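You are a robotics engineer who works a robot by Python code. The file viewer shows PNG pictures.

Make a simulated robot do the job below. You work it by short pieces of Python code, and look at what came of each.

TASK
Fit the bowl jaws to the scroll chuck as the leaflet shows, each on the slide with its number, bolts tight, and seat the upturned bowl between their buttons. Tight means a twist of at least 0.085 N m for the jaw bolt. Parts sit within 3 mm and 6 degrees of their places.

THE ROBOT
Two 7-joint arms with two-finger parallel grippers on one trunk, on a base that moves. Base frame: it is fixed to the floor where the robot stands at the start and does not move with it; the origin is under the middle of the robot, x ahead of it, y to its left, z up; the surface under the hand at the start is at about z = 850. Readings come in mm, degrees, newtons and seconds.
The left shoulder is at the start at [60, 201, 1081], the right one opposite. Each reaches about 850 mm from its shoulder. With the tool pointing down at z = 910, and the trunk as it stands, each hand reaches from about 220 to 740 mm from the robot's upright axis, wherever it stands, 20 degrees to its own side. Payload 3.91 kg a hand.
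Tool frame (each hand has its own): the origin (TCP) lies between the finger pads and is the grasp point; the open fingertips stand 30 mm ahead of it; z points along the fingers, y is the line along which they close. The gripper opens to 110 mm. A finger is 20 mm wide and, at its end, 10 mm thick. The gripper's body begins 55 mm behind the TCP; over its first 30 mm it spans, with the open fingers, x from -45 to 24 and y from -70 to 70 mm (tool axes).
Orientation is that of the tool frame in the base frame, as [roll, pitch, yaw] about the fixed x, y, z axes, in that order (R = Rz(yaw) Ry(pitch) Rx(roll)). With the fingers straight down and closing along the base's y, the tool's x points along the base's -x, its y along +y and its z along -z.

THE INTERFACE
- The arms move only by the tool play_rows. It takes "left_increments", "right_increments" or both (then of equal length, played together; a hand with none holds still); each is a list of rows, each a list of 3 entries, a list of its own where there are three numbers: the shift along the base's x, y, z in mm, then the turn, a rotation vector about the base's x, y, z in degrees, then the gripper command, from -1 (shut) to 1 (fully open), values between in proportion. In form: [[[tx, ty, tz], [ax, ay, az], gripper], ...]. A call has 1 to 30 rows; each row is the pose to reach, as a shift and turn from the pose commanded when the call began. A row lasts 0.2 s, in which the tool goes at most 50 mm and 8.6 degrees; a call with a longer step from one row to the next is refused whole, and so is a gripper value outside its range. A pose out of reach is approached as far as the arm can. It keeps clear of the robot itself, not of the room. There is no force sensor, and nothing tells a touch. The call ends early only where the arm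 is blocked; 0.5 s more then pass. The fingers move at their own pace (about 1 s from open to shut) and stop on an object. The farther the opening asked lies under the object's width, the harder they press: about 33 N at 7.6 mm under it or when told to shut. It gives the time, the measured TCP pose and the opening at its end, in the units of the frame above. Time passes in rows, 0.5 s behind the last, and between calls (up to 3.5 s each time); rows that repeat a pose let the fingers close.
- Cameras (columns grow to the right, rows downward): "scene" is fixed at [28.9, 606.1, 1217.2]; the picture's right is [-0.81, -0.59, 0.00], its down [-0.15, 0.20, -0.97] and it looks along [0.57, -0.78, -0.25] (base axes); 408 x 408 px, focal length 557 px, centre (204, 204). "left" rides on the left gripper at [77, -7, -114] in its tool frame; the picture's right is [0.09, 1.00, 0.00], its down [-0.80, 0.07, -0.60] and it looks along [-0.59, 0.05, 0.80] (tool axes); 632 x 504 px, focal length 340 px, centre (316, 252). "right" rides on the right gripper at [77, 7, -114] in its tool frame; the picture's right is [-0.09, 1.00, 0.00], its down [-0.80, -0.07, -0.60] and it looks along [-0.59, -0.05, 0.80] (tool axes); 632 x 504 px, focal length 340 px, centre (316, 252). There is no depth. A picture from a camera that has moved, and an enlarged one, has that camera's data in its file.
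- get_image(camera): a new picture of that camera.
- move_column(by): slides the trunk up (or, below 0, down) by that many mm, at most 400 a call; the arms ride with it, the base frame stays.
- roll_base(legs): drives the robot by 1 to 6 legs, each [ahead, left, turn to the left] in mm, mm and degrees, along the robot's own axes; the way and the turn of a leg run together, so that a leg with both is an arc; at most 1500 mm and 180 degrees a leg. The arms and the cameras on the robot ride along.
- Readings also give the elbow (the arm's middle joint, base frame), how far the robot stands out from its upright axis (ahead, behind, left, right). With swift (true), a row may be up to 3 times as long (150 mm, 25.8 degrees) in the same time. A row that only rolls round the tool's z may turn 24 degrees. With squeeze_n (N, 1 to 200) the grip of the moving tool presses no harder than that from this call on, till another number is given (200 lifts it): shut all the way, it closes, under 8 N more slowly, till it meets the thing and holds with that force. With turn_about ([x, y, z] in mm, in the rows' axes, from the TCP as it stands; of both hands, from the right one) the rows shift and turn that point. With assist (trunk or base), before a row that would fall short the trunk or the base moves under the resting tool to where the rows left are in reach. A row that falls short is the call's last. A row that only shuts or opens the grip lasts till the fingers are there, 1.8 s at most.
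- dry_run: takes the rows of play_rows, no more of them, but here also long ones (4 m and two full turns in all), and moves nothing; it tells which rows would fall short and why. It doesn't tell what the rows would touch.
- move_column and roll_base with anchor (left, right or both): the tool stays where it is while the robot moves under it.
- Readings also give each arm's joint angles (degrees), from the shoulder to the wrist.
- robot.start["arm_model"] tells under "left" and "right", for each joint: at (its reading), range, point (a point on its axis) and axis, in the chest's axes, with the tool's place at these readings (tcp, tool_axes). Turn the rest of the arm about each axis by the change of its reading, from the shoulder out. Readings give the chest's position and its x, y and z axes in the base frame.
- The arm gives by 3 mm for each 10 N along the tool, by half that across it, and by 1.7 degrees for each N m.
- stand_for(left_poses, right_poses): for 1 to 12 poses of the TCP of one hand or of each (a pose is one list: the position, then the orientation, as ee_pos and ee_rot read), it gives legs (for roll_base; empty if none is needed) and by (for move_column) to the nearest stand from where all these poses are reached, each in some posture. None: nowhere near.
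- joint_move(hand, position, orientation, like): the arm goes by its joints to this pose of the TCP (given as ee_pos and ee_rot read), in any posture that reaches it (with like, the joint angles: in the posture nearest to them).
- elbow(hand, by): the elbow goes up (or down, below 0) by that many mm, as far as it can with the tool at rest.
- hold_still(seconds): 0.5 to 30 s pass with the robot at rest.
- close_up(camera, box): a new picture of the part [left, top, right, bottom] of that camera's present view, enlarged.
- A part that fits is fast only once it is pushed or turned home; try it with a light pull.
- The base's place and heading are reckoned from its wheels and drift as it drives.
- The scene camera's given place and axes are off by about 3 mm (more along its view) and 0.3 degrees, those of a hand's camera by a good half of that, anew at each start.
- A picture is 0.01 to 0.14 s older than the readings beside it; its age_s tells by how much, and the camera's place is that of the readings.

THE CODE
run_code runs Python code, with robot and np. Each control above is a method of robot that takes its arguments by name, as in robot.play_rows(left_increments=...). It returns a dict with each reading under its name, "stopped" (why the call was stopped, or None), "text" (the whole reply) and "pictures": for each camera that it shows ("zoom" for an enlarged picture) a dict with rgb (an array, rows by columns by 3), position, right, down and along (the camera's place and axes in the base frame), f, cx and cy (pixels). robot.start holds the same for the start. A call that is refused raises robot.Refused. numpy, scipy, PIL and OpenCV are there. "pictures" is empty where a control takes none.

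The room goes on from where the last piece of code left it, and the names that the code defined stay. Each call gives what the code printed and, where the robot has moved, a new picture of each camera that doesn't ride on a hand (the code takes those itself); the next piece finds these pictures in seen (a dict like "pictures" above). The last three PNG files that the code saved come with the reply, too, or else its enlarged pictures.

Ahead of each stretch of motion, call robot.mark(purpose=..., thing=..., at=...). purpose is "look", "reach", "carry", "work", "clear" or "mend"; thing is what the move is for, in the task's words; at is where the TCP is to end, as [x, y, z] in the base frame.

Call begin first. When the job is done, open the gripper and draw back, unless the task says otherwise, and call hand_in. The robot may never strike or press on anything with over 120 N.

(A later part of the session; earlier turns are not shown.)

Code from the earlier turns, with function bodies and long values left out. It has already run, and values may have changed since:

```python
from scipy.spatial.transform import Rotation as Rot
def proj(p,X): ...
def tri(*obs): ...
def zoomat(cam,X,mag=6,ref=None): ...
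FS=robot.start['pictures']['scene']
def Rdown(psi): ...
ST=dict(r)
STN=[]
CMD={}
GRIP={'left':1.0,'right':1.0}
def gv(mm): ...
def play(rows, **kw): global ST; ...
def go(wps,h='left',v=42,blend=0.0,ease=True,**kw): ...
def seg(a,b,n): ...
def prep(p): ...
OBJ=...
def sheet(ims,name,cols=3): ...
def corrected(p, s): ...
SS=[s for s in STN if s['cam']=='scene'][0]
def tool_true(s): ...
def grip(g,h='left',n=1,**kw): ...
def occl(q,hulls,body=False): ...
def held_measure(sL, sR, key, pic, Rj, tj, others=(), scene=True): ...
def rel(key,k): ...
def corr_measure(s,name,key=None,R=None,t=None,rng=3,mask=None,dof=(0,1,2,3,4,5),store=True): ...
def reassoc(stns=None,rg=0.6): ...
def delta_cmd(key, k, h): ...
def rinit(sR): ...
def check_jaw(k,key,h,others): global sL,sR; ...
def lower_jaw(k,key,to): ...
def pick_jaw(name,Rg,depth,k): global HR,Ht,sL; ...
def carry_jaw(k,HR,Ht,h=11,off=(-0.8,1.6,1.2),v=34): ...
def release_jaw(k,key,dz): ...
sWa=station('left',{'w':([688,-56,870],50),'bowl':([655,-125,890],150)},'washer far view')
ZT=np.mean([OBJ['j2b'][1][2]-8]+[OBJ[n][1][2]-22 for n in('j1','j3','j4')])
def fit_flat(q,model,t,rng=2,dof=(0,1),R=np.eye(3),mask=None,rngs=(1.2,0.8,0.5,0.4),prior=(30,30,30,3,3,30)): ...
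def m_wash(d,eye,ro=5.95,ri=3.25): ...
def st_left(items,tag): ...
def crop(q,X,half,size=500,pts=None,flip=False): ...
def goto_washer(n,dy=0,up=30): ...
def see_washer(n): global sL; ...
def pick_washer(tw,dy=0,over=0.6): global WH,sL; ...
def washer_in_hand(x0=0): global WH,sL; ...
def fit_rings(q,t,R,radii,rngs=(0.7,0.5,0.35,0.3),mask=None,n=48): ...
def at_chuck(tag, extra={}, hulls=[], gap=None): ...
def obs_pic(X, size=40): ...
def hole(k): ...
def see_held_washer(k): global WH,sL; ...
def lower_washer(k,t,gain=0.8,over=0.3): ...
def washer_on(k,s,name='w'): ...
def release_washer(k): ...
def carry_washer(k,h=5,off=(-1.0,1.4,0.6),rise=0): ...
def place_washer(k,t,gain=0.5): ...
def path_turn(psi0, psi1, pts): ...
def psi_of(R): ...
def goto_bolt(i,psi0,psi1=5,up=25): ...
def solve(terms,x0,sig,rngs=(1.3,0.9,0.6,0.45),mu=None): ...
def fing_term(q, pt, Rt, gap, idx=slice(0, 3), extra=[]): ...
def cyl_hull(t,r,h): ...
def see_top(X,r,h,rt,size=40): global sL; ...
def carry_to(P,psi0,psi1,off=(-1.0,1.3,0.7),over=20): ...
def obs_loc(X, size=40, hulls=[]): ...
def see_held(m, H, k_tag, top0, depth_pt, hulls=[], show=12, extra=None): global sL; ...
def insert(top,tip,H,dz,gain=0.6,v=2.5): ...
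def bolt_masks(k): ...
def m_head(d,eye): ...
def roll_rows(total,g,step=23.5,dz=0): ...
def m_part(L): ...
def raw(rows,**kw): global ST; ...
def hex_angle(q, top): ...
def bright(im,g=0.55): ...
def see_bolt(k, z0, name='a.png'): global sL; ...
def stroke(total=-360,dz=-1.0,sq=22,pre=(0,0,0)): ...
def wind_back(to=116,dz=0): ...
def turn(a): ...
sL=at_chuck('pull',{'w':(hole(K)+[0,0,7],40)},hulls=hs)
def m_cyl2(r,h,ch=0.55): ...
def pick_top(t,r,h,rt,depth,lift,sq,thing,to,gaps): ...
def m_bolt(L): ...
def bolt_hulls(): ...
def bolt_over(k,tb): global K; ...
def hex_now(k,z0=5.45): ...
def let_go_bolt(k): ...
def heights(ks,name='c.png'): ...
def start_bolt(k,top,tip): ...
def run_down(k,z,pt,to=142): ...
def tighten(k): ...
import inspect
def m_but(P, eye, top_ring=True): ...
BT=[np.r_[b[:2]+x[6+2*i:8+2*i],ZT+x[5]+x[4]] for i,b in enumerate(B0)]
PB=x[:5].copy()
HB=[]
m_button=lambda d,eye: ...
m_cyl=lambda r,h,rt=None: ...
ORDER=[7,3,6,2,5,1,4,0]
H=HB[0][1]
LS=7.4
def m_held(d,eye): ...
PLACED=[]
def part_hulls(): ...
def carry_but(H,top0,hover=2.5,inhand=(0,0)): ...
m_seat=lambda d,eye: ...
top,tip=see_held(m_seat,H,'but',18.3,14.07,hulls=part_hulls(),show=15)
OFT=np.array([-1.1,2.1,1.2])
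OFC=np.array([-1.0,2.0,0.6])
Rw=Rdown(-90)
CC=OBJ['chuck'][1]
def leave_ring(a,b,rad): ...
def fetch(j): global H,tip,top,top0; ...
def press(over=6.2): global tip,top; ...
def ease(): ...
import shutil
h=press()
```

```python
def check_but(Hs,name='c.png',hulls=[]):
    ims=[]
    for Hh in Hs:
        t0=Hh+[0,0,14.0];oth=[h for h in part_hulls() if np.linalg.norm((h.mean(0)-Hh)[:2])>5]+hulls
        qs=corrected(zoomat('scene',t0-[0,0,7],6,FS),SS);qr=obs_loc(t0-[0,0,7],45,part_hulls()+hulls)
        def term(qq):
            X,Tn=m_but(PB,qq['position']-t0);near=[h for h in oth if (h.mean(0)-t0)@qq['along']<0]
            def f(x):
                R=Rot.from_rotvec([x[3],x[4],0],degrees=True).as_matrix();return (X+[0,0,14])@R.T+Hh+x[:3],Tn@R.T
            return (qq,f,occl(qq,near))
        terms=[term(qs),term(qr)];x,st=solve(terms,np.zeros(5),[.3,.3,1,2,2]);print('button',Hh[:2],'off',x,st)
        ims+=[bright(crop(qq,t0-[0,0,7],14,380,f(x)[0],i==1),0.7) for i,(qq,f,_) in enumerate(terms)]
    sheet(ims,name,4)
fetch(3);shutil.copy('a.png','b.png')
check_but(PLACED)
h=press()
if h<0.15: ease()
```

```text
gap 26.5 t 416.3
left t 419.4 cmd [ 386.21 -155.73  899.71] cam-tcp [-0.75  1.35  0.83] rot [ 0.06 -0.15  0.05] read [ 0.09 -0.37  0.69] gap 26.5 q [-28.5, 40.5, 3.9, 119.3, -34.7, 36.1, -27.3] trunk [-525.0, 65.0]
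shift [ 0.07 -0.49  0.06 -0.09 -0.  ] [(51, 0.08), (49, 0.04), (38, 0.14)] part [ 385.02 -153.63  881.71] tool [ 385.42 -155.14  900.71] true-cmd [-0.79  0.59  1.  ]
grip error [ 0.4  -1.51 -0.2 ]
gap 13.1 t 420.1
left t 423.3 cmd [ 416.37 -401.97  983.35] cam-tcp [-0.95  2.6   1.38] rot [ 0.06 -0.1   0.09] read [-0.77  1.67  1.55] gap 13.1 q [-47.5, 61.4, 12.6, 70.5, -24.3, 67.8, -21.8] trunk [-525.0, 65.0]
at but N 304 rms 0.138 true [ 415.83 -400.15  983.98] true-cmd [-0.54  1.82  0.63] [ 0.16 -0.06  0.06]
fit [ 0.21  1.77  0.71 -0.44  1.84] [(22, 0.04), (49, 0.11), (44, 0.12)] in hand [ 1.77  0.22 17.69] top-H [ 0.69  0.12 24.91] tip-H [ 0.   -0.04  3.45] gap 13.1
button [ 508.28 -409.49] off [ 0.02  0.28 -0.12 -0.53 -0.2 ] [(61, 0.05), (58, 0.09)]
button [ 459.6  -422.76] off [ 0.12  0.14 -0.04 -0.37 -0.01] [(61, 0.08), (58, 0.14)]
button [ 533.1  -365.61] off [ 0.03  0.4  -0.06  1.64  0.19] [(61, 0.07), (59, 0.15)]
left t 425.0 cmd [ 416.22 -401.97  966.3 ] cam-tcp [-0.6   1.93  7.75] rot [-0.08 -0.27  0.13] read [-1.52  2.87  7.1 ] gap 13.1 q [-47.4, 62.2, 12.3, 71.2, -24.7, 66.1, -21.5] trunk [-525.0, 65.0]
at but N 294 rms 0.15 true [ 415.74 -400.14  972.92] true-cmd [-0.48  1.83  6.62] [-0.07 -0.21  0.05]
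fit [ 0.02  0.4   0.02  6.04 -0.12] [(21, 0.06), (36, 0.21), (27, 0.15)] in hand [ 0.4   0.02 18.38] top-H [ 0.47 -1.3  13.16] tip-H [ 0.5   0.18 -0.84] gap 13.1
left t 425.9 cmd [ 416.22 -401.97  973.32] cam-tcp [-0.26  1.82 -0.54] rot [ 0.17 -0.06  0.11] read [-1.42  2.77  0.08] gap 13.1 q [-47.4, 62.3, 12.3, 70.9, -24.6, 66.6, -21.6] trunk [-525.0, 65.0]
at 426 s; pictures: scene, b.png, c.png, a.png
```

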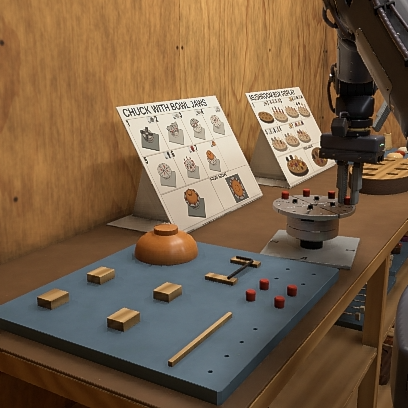

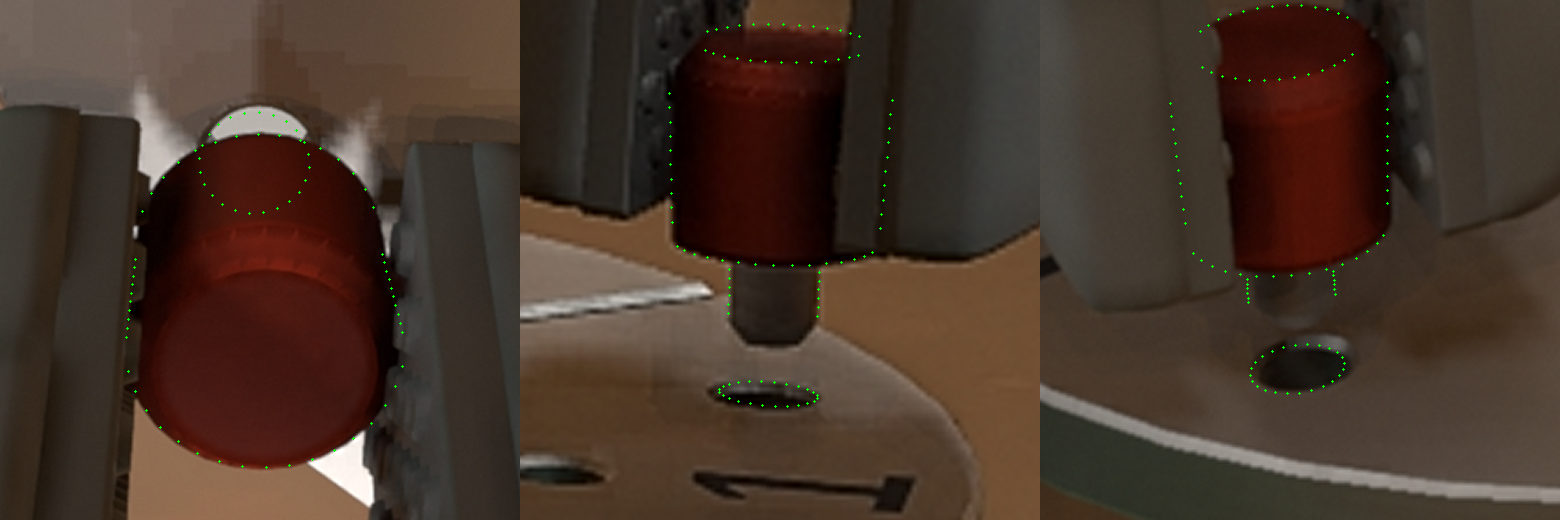

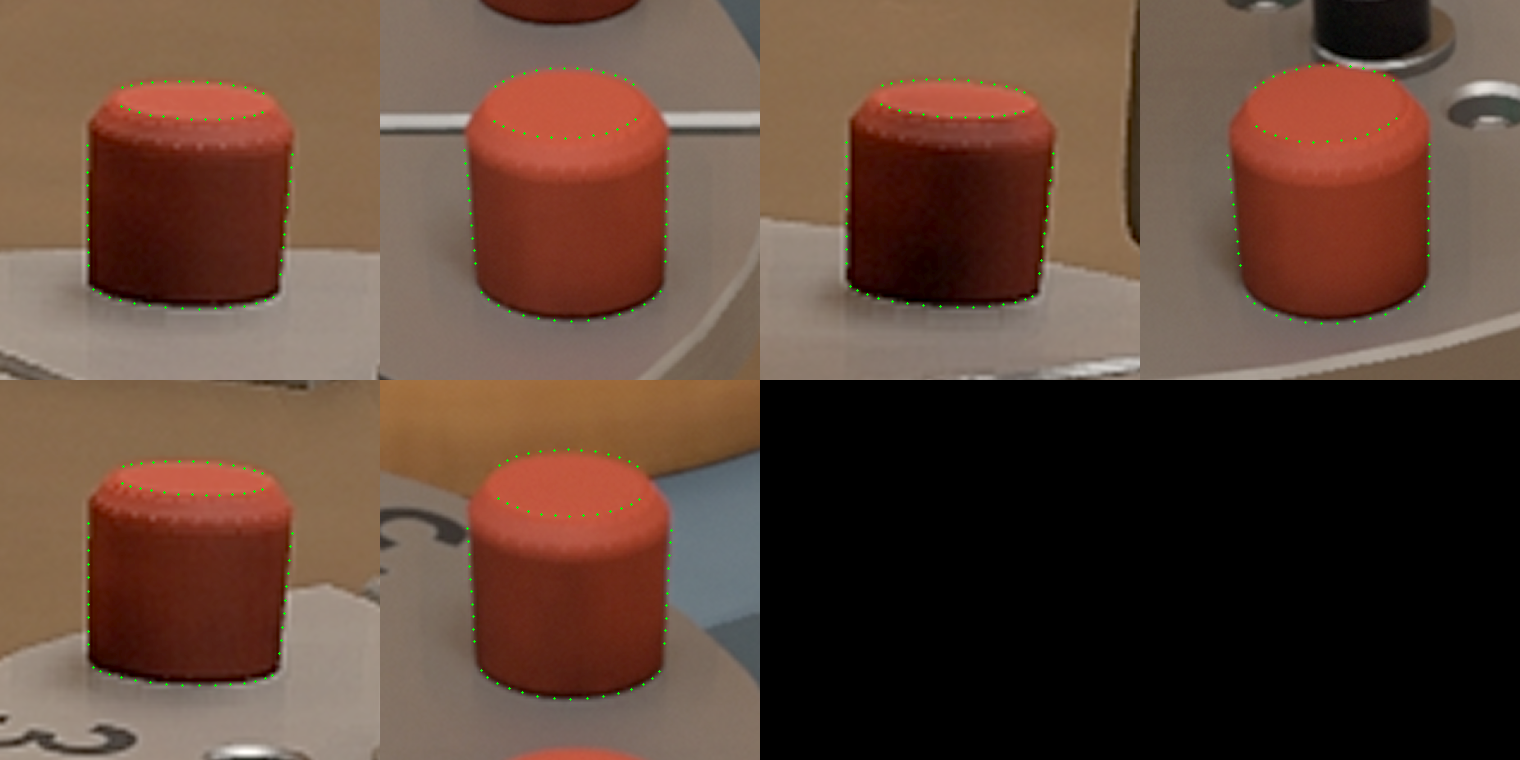

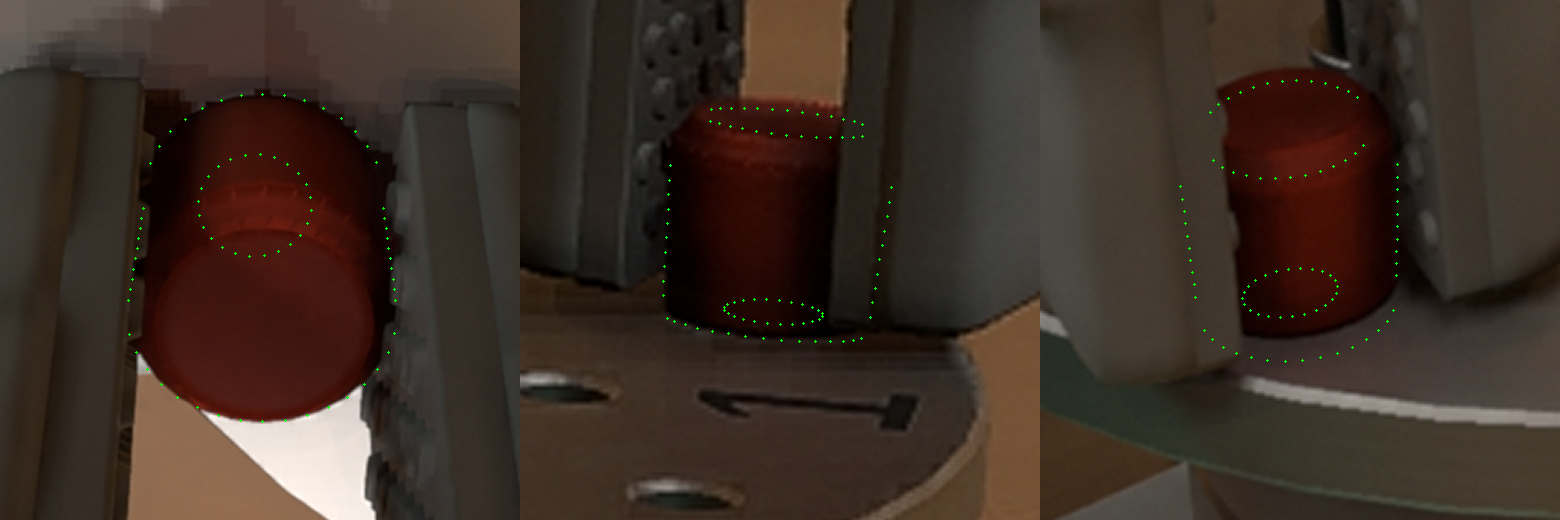

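```python
src=inspect.getsource(see_held).replace('show=12,extra=None)','show=12,extra=None,inh=(0,0))').replace('t0=pt+Rt@[0,0,top0];mid','t0=pt+Rt@[inh[0],inh[1],top0];mid').replace("top=t0+x[:3];tip=top+R@[0,0,-depth_pt]","top=t0+x[:3];tip=top+R@[0,0,-depth_pt];INH[:]=Rt.T@(top-pt)")
INH=np.zeros(3);exec(src)
top,tip=see_held(m_seat,H,'but',17.7,14.07,hulls=part_hulls()[:-1],show=15,inh=(1.8,0.2))
s_=inspect.getsource(fetch).replace("e=leave_ring(p,p0,120)","iy=-e[1]+0.3;e=leave_ring(p,p0,120)").replace("hulls=part_hulls(),show=15)","hulls=part_hulls(),show=15,inh=(iy,0))").replace("top0=18.6+e[2]","top0=18.6+0.5*e[2]").replace("[0,e[1],0]","[0,e[1]-0.1,0]")
exec(s_)
s_=inspect.getsource(press).replace("see_held(m_seat,H,'but',top0,14.07,hulls=part_hulls(),show=15)","see_held(m_seat,H,'but',float(INH[2]),14.07,hulls=part_hulls(),show=15,inh=tuple(INH[:2]))");exec(s_)
```

```text
at but N 306 rms 0.147 true [ 415.94 -400.33  972.86] true-cmd [-0.28  1.64 -0.46] [0.15 0.02 0.06]
fit [-0.32  0.06  0.2   0.11  0.17] [(22, 0.04), (37, 0.08), (21, 0.09)] in hand [ 1.86 -0.12 17.5 ] top-H [ 0.44  0.04 13.98] tip-H [ 0.4   0.06 -0.09] gap 13.1
at 426 s; pictures: a.png
```

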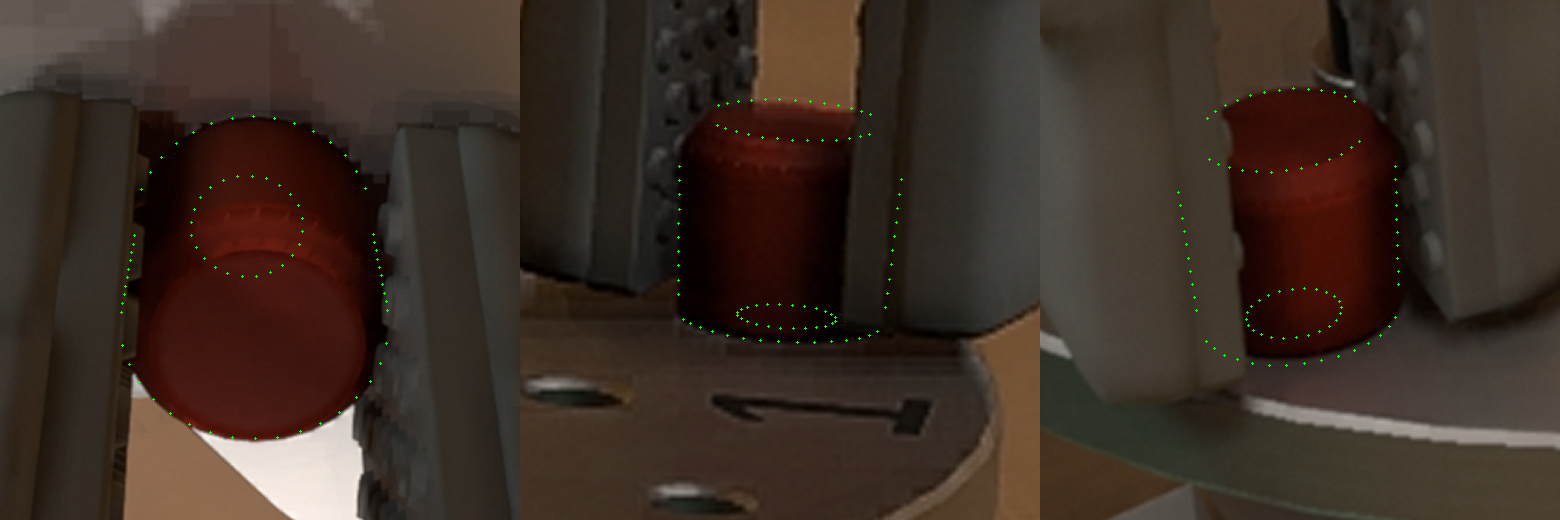

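```python
OFT=np.array([-1.0,1.1,0.9]);OFC=np.array([-1.1,1.6,0.4])
fetch(4);shutil.copy('a.png','b.png')
h=press()
if h<0.15: ease()
```

```text
gap 26.3 t 426.8
left t 429.9 cmd [ 427.29 -102.66  900.01] cam-tcp [-1.73  2.56  0.21] rot [ 0.3  -0.18  0.01] read [-0.59  1.96  0.39] gap 26.3 q [-18.3, 38.4, 3.2, 116.6, -35.4, 38.0, -38.5] trunk [-525.0, 65.0]
shift [0.19 0.17 0.39 0.02 0.1 ] [(52, 0.12), (46, 0.04), (36, 0.05)] part [ 426.31 -101.46  881.71] tool [ 426.19 -100.58  901.09] true-cmd [-1.1   2.08  1.08]
grip error [-0.12  0.89  0.18]
gap 13.4 t 430.7
left t 433.7 cmd [ 520.55 -317.84  983.84] cam-tcp [-0.89  1.43  0.67] rot [ 0.3  -0.03  0.01] read [-0.85  2.04  0.76] gap 13.3 q [-35.0, 59.9, 10.8, 66.6, -26.1, 70.2, -36.1] trunk [-525.0, 65.0]
at but N 340 rms 0.157 true [ 519.43 -316.58  984.69] true-cmd [-1.12  1.27  0.85] [-0.01 -0.32  0.08]
fit [-0.2  -0.31 -0.3   3.85 -1.87] [(22, 0.05), (42, 0.11), (41, 0.1)] in hand [-0.9  -0.2  18.98] top-H [-0.11 -0.45 24.32] tip-H [0.59 0.99 2.91] gap 13.3
left t 435.6 cmd [ 520.28 -318.23  967.33] cam-tcp [-0.34  1.64  7.58] rot [ 0.15 -0.12  0.08] read [-0.08  1.53  7.17] gap 13.3 q [-34.7, 60.7, 10.6, 67.3, -26.3, 68.6, -35.8] trunk [-525.0, 65.0]
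at but N 314 rms 0.153 true [ 519.32 -316.7   974.48] true-cmd [-0.96  1.53  7.15] [ 0.03 -0.49  0.12]
fit [ 0.09  0.37 -0.32  0.86 -0.24] [(23, 0.13), (31, 0.09), (35, 0.1)] in hand [-0.53 -0.11 19.31] top-H [-0.07 -0.19 13.79] tip-H [-0.01  0.02 -0.28] gap 13.3
left t 436.5 cmd [ 520.28 -318.23  974.88] cam-tcp [-0.99  2.57 -0.77] rot [ 0.22 -0.04  0.01] read [ 0.02  1.43 -0.38] gap 13.3 q [-34.7, 60.6, 10.6, 67.4, -26.3, 68.7, -35.9] trunk [-525.0, 65.0]
at 437 s; pictures: scene, b.png, a.png
```

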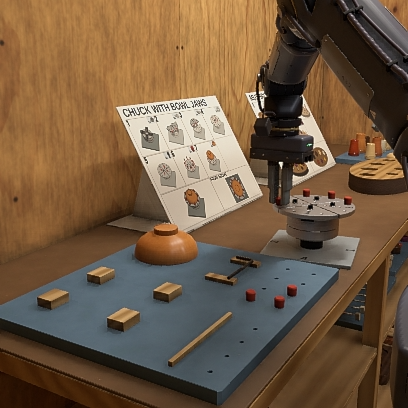

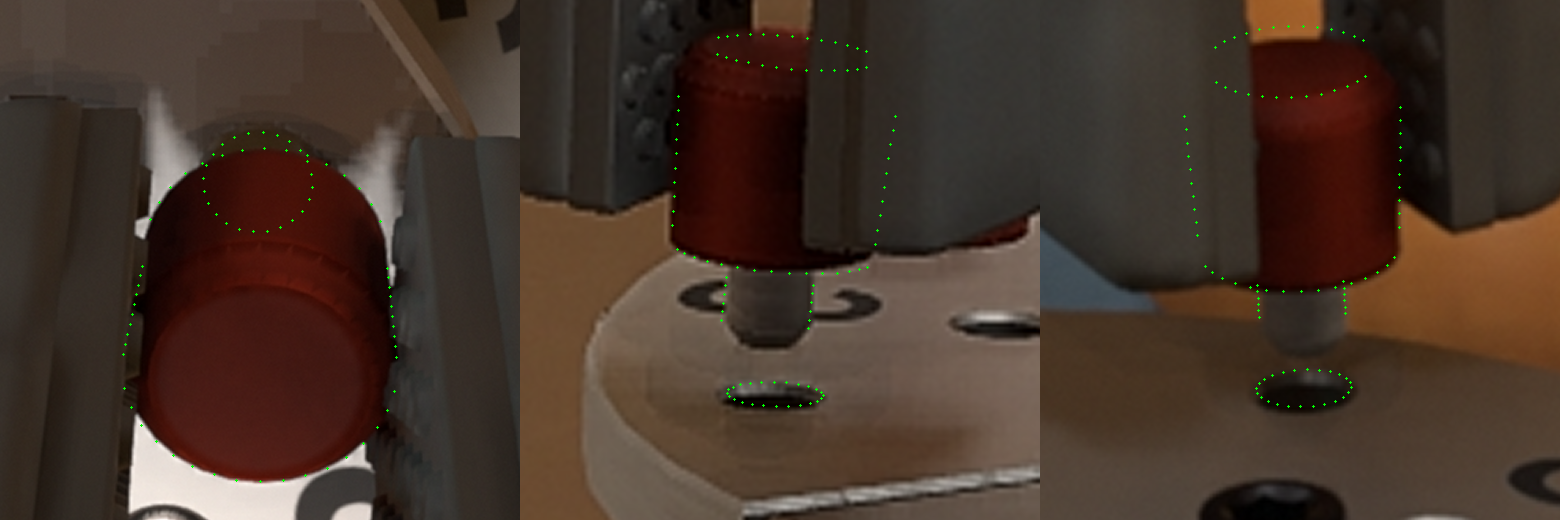

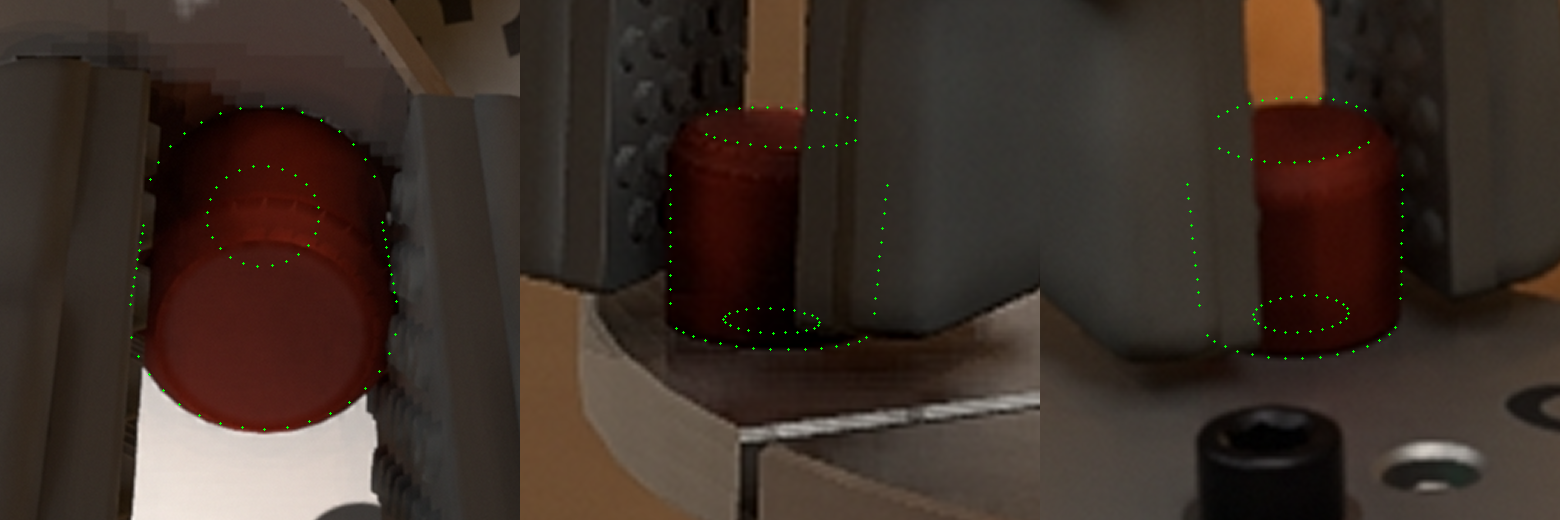

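```python
OFT=np.array([-1.0,1.5,0.9])
fetch(5);shutil.copy('a.png','b.png')
h=press()
if h<0.15: ease()
```

```text
gap 26.4 t 437.5
left t 440.4 cmd [ 381.59 -107.49  900.01] cam-tcp [-1.11  1.98 -0.3 ] rot [0.29 0.05 0.13] read [-1.09  2.69 -0.61] gap 26.4 q [-22.5, 35.7, 2.7, 124.6, -37.2, 34.3, -31.7] trunk [-525.0, 65.0]
shift [ 0.61 -0.11  0.82 -0.04 -0.02] [(51, 0.1), (47, 0.03), (38, 0.03)] part [ 380.55 -106.01  881.71] tool [ 381.   -105.71  901.17] true-cmd [-0.59  1.78  1.15]
grip error [0.45 0.29 0.25]
gap 13.0 t 441.4
left t 444.5 cmd [ 403.23 -351.17  983.88] cam-tcp [-0.31  2.17  0.29] rot [0.24 0.01 0.11] read [-0.93  1.67  0.62] gap 13.0 q [-44.1, 53.7, 13.0, 83.7, -25.3, 62.7, -21.1] trunk [-525.0, 65.0]
at but N 376 rms 0.143 true [ 402.68 -349.14  983.98] true-cmd [-0.55  2.03  0.1 ] [0.22 0.14 0.05]
fit [ 0.21  0.04 -0.35  0.19 -0.07] [(21, 0.19), (50, 0.1), (54, 0.13)] in hand [ 0.04  0.21 19.08] top-H [ 0.71  0.73 23.52] tip-H [0.74 0.8  2.05] gap 13.0
left t 446.1 cmd [ 402.72 -351.72  968.23] cam-tcp [-2.01  2.23  6.12] rot [ 0.2  -0.08  0.18] read [-1.22  1.42  6.97] gap 13.0 q [-44.2, 54.8, 12.7, 83.9, -25.6, 61.5, -20.8] trunk [-525.0, 65.0]
at but N 357 rms 0.153 true [ 401.92 -350.18  974.64] true-cmd [-0.8   1.54  6.41] [0.22 0.14 0.03]
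fit [-0.01  0.13 -0.2  -0.    0.64] [(21, 0.06), (39, 0.05), (42, 0.11)] in hand [ 0.17  0.2  19.28] top-H [-0.06 -0.17 13.99] tip-H [-0.21 -0.17 -0.08] gap 13.0
left t 447.0 cmd [ 402.72 -351.72  975.04] cam-tcp [-2.02  2.2  -0.72] rot [0.28 0.02 0.17] read [-1.22  1.32  0.16] gap 13.0 q [-44.2, 54.7, 12.7, 84.0, -25.6, 61.6, -20.8] trunk [-525.0, 65.0]
at 447 s; pictures: scene, b.png, a.png
```

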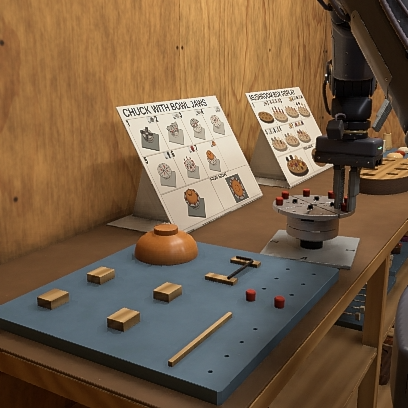

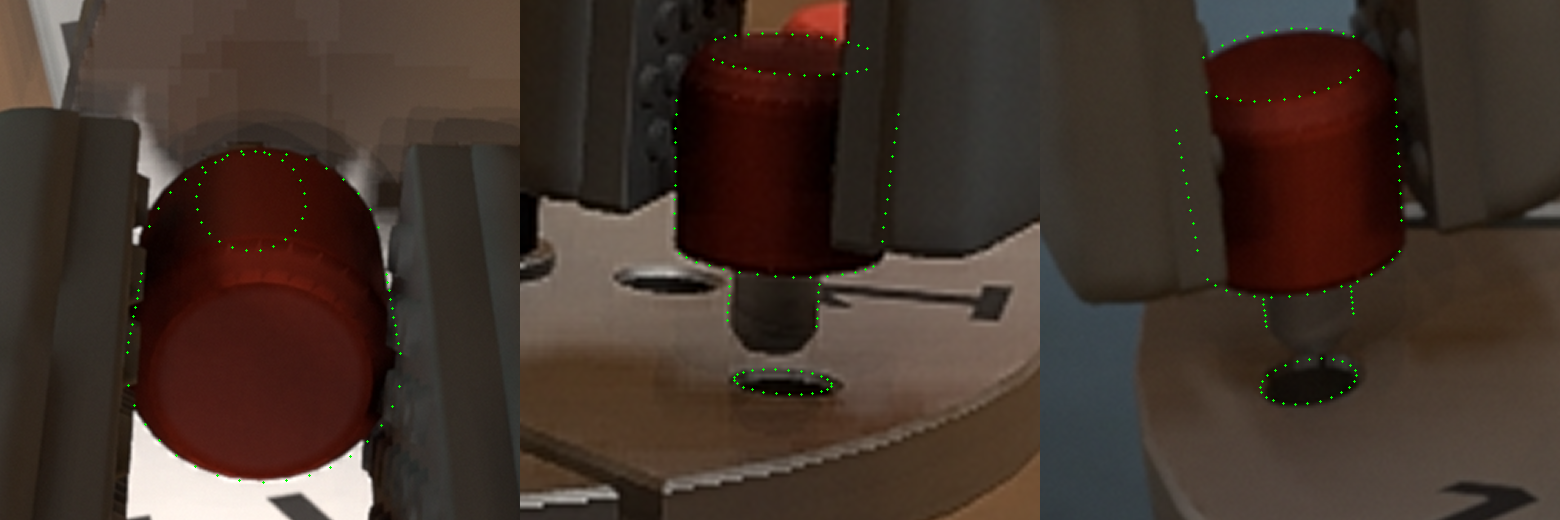

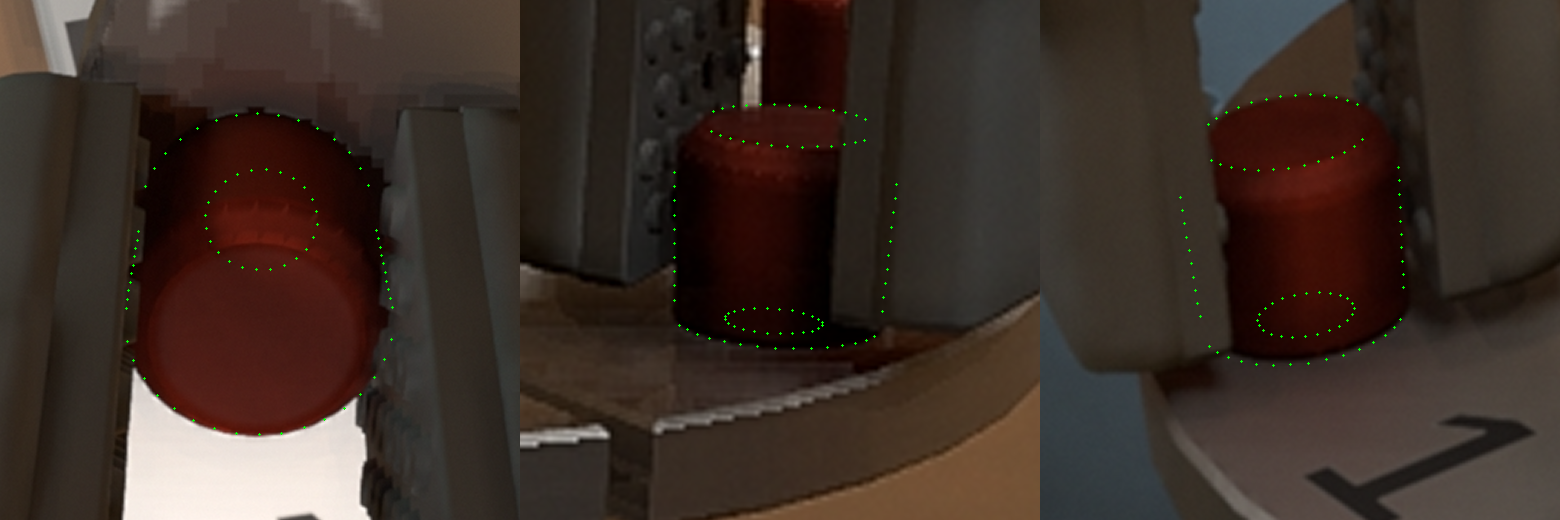

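```python
fetch(6)
```

```text
gap 26.1 t 447.8
left t 450.9 cmd [422.78 -55.39 900.01] cam-tcp [-0.65  3.34  0.49] rot [0.07 0.01 0.11] read [-1.58  2.29  0.19] gap 26.1 q [-11.6, 34.1, 2.5, 120.2, -36.8, 36.5, -44.4] trunk [-525.0, 65.0]
shift [ 0.58 -0.31 -0.09  0.05  0.03] [(52, 0.08), (43, 0.04), (33, 0.05)] part [421.82 -53.86 881.71] tool [422.2  -53.5  900.66] true-cmd [-0.58  1.9   0.65]
grip error [ 0.37  0.36 -0.25]
gap 12.9 t 451.7
left t 454.7 cmd [ 476.81 -293.46  983.63] cam-tcp [-0.95  0.34  0.96] rot [0.08 0.01 0.06] read [-1.91  0.66  0.97] gap 12.9 q [-34.6, 52.6, 11.7, 80.9, -26.7, 64.3, -31.8] trunk [-525.0, 65.0]
at but N 163 rms 0.126 true [ 475.28 -292.11  983.53] true-cmd [-1.53  1.35 -0.09] [-0.36 -0.3   0.31]
fit [ 0.4  -0.26 -0.33  1.67  0.64] [(22, 0.2), (46, 0.1), (49, 0.06)] in hand [-0.32  0.39 18.8 ] top-H [ 0.07 -0.43 23.35] tip-H [-0.17  0.2   1.89] gap 12.9
at 455 s; pictures: scene, a.png
```

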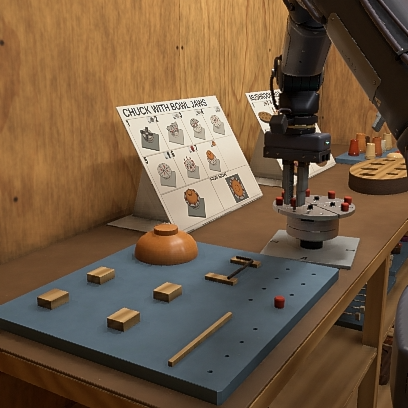

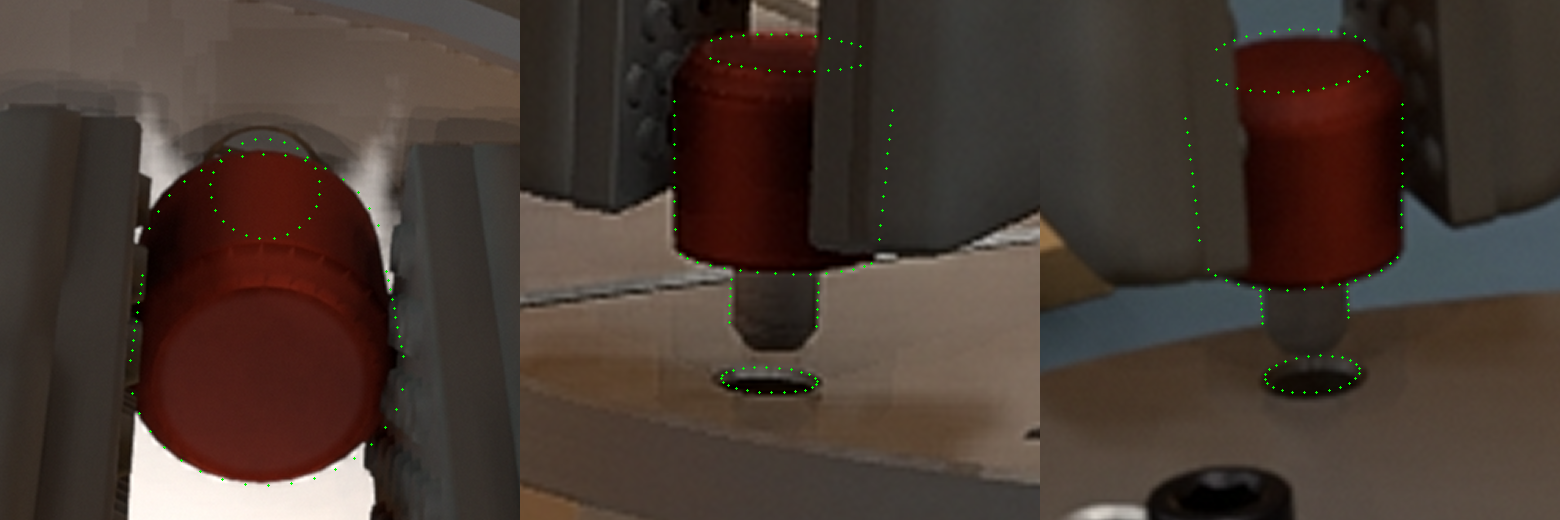

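```python
h=press();shutil.copy('a.png','b.png')
assert h<0.15
ease()
fetch(7)
```

```text
left t 456.4 cmd [ 476.88 -293.47  968.13] cam-tcp [-1.34  1.72  7.33] rot [0.02 0.01 0.04] read [-2.18  0.67  6.87] gap 12.9 q [-34.3, 53.4, 11.4, 81.4, -27.0, 62.8, -31.6] trunk [-525.0, 65.0]
at but N 140 rms 0.123 true [ 475.59 -291.91  973.99] true-cmd [-1.29  1.56  5.86] [-0.45 -0.34  0.29]
fit [-0.17  0.05 -0.03  2.5   0.01] [(21, 0.08), (32, 0.05), (32, 0.06)] in hand [-0.27  0.22 18.83] top-H [ 0.21 -0.2  13.78] tip-H [ 0.21  0.41 -0.28] gap 12.9
left t 457.4 cmd [ 476.88 -293.47  974.39] cam-tcp [-1.38  1.72  1.07] rot [0.03 0.07 0.03] read [-2.08  0.67  0.61] gap 12.9 q [-34.3, 53.2, 11.4, 81.6, -27.0, 62.8, -31.6] trunk [-525.0, 65.0]
gap 26.2 t 458.2
left t 461.2 cmd [377.07 -59.84 900.01] cam-tcp [-2.3   1.72  0.84] rot [0.09 0.22 0.08] read [-1.57  0.74  1.99] gap 26.2 q [-15.3, 30.9, 1.9, 128.8, -39.4, 32.8, -37.4] trunk [-525.0, 65.0]
shift [ 0.53 -0.48 -0.29  0.02 -0.01] [(51, 0.07), (48, 0.02), (36, 0.05)] part [376.09 -58.35 881.71] tool [375.95 -58.9  900.93] true-cmd [-1.12  0.93  0.91]
grip error [-0.14 -0.56  0.01]
gap 13.1 t 462.0
left t 465.1 cmd [ 428.21 -307.95  983.76] cam-tcp [-0.78  1.27  0.77] rot [0.11 0.2  0.1 ] read [-0.81  1.25  1.04] gap 13.1 q [-38.3, 50.2, 13.1, 87.7, -26.6, 61.5, -25.3] trunk [-525.0, 65.0]
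at but N 180 rms 0.15 true [ 427.12 -306.13  984.2 ] true-cmd [-1.09  1.82  0.44] [ 0.11  0.21 -0.  ]
fit [ 0.05 -0.69  0.17  1.06 -0.63] [(21, 0.09), (48, 0.09), (37, 0.13)] in hand [ 0.17  0.05 18.44] top-H [-0.01 -0.23 24.39] tip-H [0.23 0.17 2.92] gap 13.1
at 465 s; pictures: scene, b.png, a.png
```

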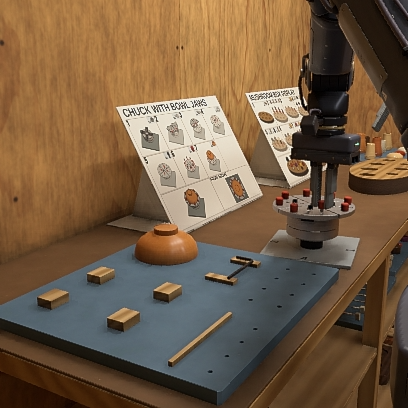

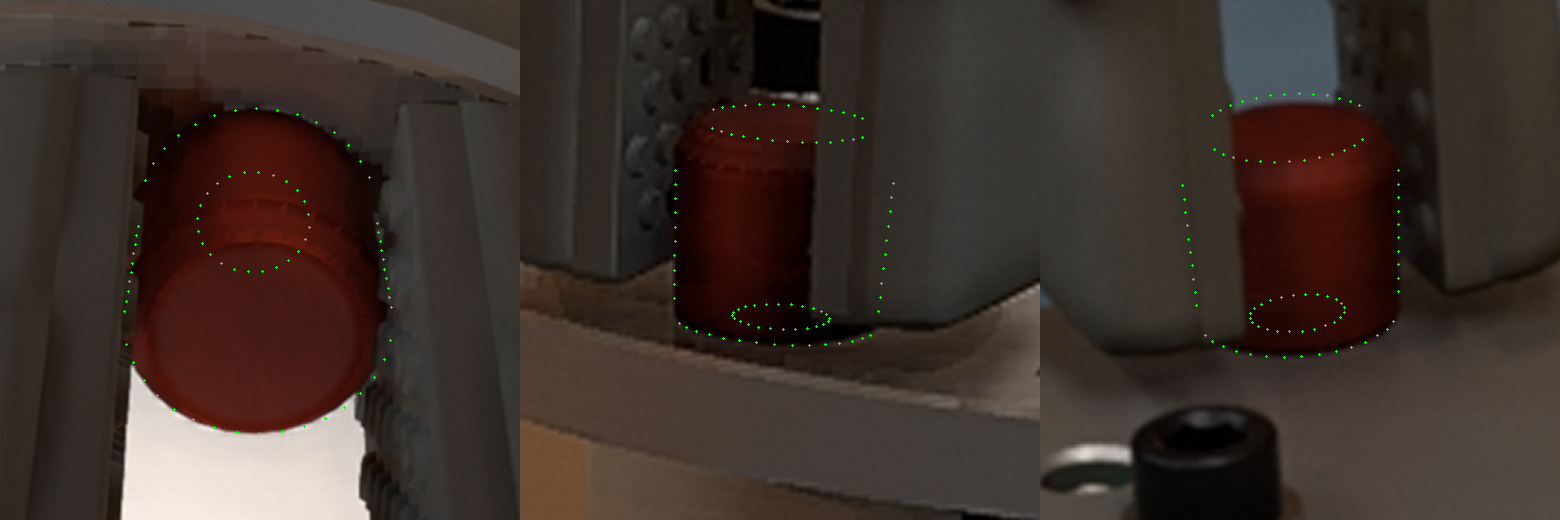

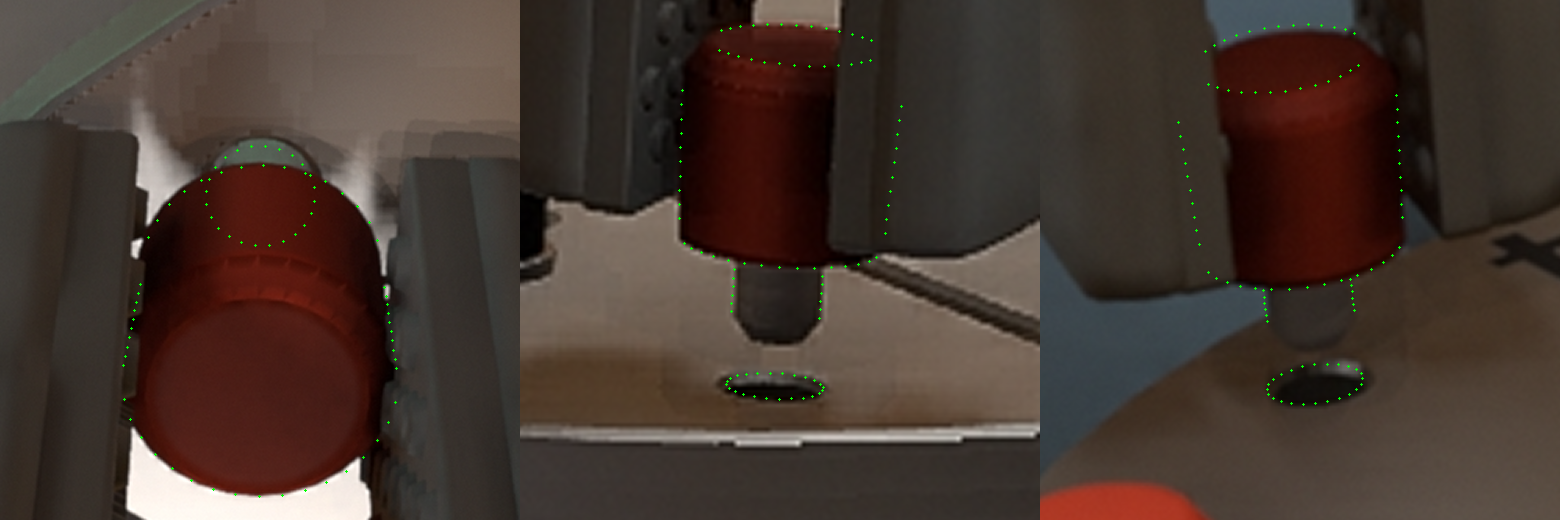

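```python
h=press()
if h<0.15: ease()
XB=np.array([640,-131,893.])
qB=corrected(zoomat('scene',XB,5,FS),SS)
q0=corrected(STN[0]['pics']['bowl'],STN[0]);q1=corrected(sWa['pics']['bowl'],sWa)
print(q0['position'],q1['position'])
sheet([crop(q,XB,72,620) for q in(qB,q0,q1)],'b.png',3)
```

```text
left t 466.8 cmd [ 428.1  -307.98  967.24] cam-tcp [-1.19  1.74  6.48] rot [0.12 0.2  0.15] read [-0.9   1.88  6.36] gap 13.1 q [-38.2, 51.3, 12.7, 87.9, -27.0, 60.2, -25.0] trunk [-525.0, 65.0]
at but N 150 rms 0.142 true [ 427.27 -305.96  973.43] true-cmd [-0.83  2.03  6.19] [-0.45  0.22  0.05]
fit [-0.12  0.1   0.27  2.1  -0.39] [(21, 0.03), (33, 0.09), (40, 0.14)] in hand [ 0.26 -0.07 18.16] top-H [ 0.01 -0.14 13.88] tip-H [ 0.11  0.37 -0.18] gap 13.1
left t 467.8 cmd [ 428.1  -307.98  973.83] cam-tcp [-1.67  1.21 -1.13] rot [0.05 0.28 0.21] read [-0.8   1.88 -0.23] gap 13.1 q [-38.1, 51.2, 12.8, 88.0, -26.9, 60.2, -25.1] trunk [-525.0, 65.0]
[ 344.67 -139.96 1281.76] [ 582.94   16.5  1048.43]
at 468 s; pictures: scene, a.png, b.png
```

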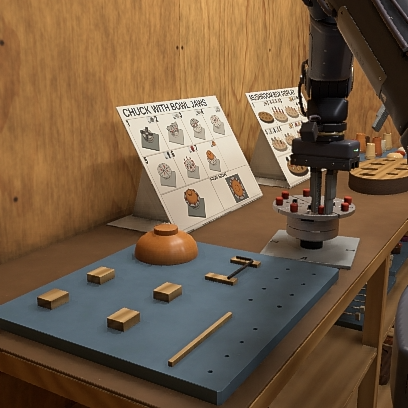

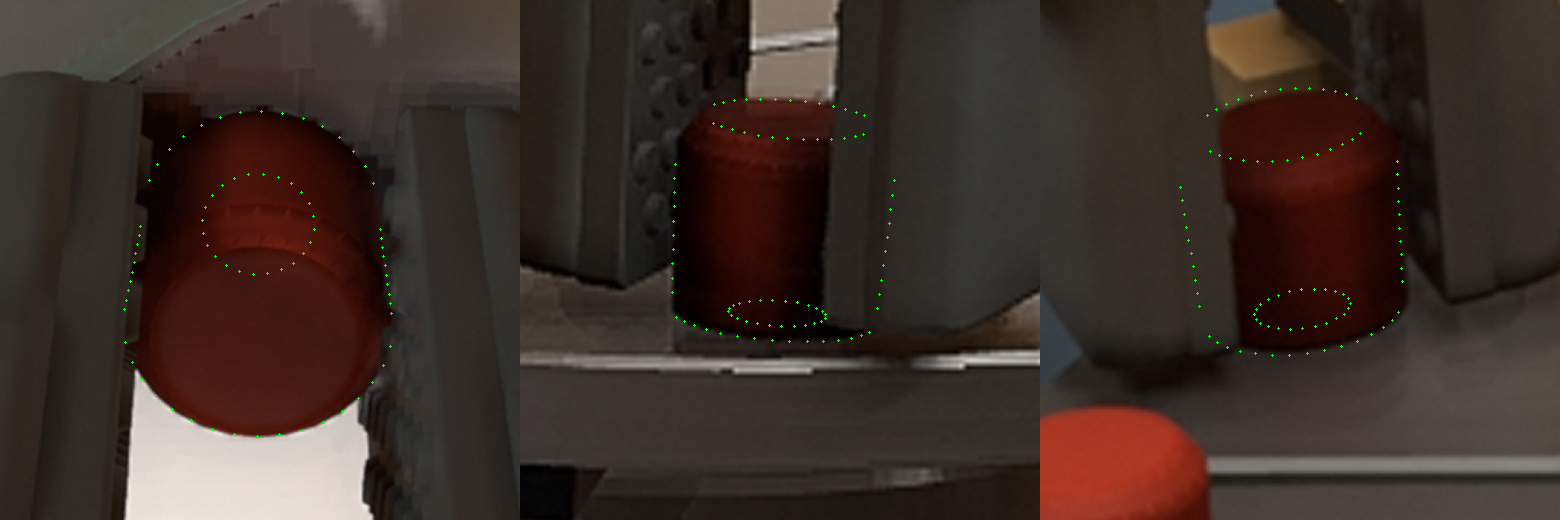

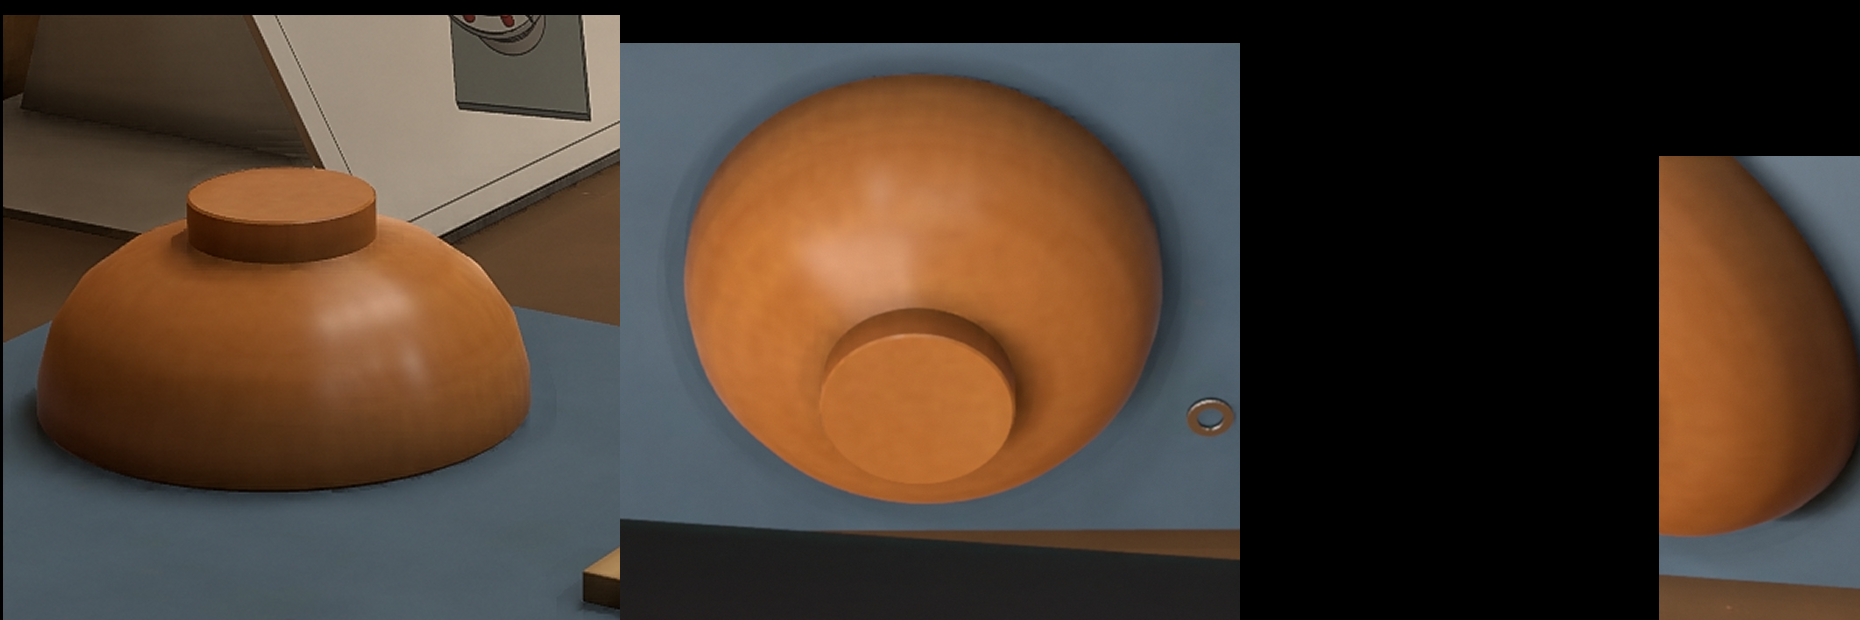

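```python
def m_bowl(P,eye,parts='tfsr'):
    # origin: centre of the foot's top
    rf,hf,rb,hb=P;e=np.r_[eye[:2],0]/np.hypot(*eye[:2]);n=np.array([-e[1],e[0],0]);el=np.degrees(np.arctan2(eye[2],np.hypot(*eye[:2])))
    a=np.radians(np.arange(0,360,5));u=np.outer(np.cos(a),e)+np.outer(np.sin(a),n);tt=-np.outer(np.sin(a),e)+np.outer(np.cos(a),n);c=np.cos(a);X=[];Tn=[]
    if 't' in parts: k=np.abs(c)>0.2;X.append((rf-0.15)*u[k]-[0,0,0.15]);Tn.append(tt[k])
    if 'f' in parts: k=c>0.3;X.append(rf*u[k]-[0,0,hf]);Tn.append(tt[k])
    if 's' in parts and el<55:
        for s in(1,-1): c_=seg(s*rf*n+[0,0,-1],s*rf*n+[0,0,-hf+1],8);X.append(c_[0]);Tn.append(c_[1])
    if 'r' in parts: k=c>0.2;X.append(rb*u[k]-[0,0,hb]);Tn.append(tt[k])
    return np.vstack(X),np.vstack(Tn)
def uv_of(q,X,half,size,px): 
    u,v=proj(q,X);r=half*q['f']/((np.array(X)-q['position'])@q['along']);return u-r+px[0]*2*r/size,v-r+px[1]*2*r/size
T0,res=tri((qB,*uv_of(qB,XB,72,620,(282,195))),(q0,*uv_of(q0,XB,72,620,(917-620,409))));print(T0,res)
terms=[]
for q in(qB,q0):
    def f(x,q=q):
        t=np.r_[x[4:6],ZT+x[3]];X,Tn=m_bowl(x[:4],q['position']-T0);return X+t,Tn
    terms.append((q,f,None))
x,st=solve(terms,np.r_[21.5,9.5,57,T0[2]-ZT,T0[:2]],[2]*6,rngs=(2,1.5,1,0.7,0.5));print(x,st)
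PW=x[:4].copy();TB=np.r_[x[4:6],ZT+x[3]]
sheet([crop(q,TB-[0,0,25],66,800,f(x)[0]) for q,f,_ in terms],'b.png',2)
```

```text
[ 648.86 -132.49  918.78] [0.26, 0.26]
[  22.02    9.43   57.51   51.05  649.2  -132.41] [(138, 0.09), (138, 0.08)]
at 468 s; pictures: b.png
```

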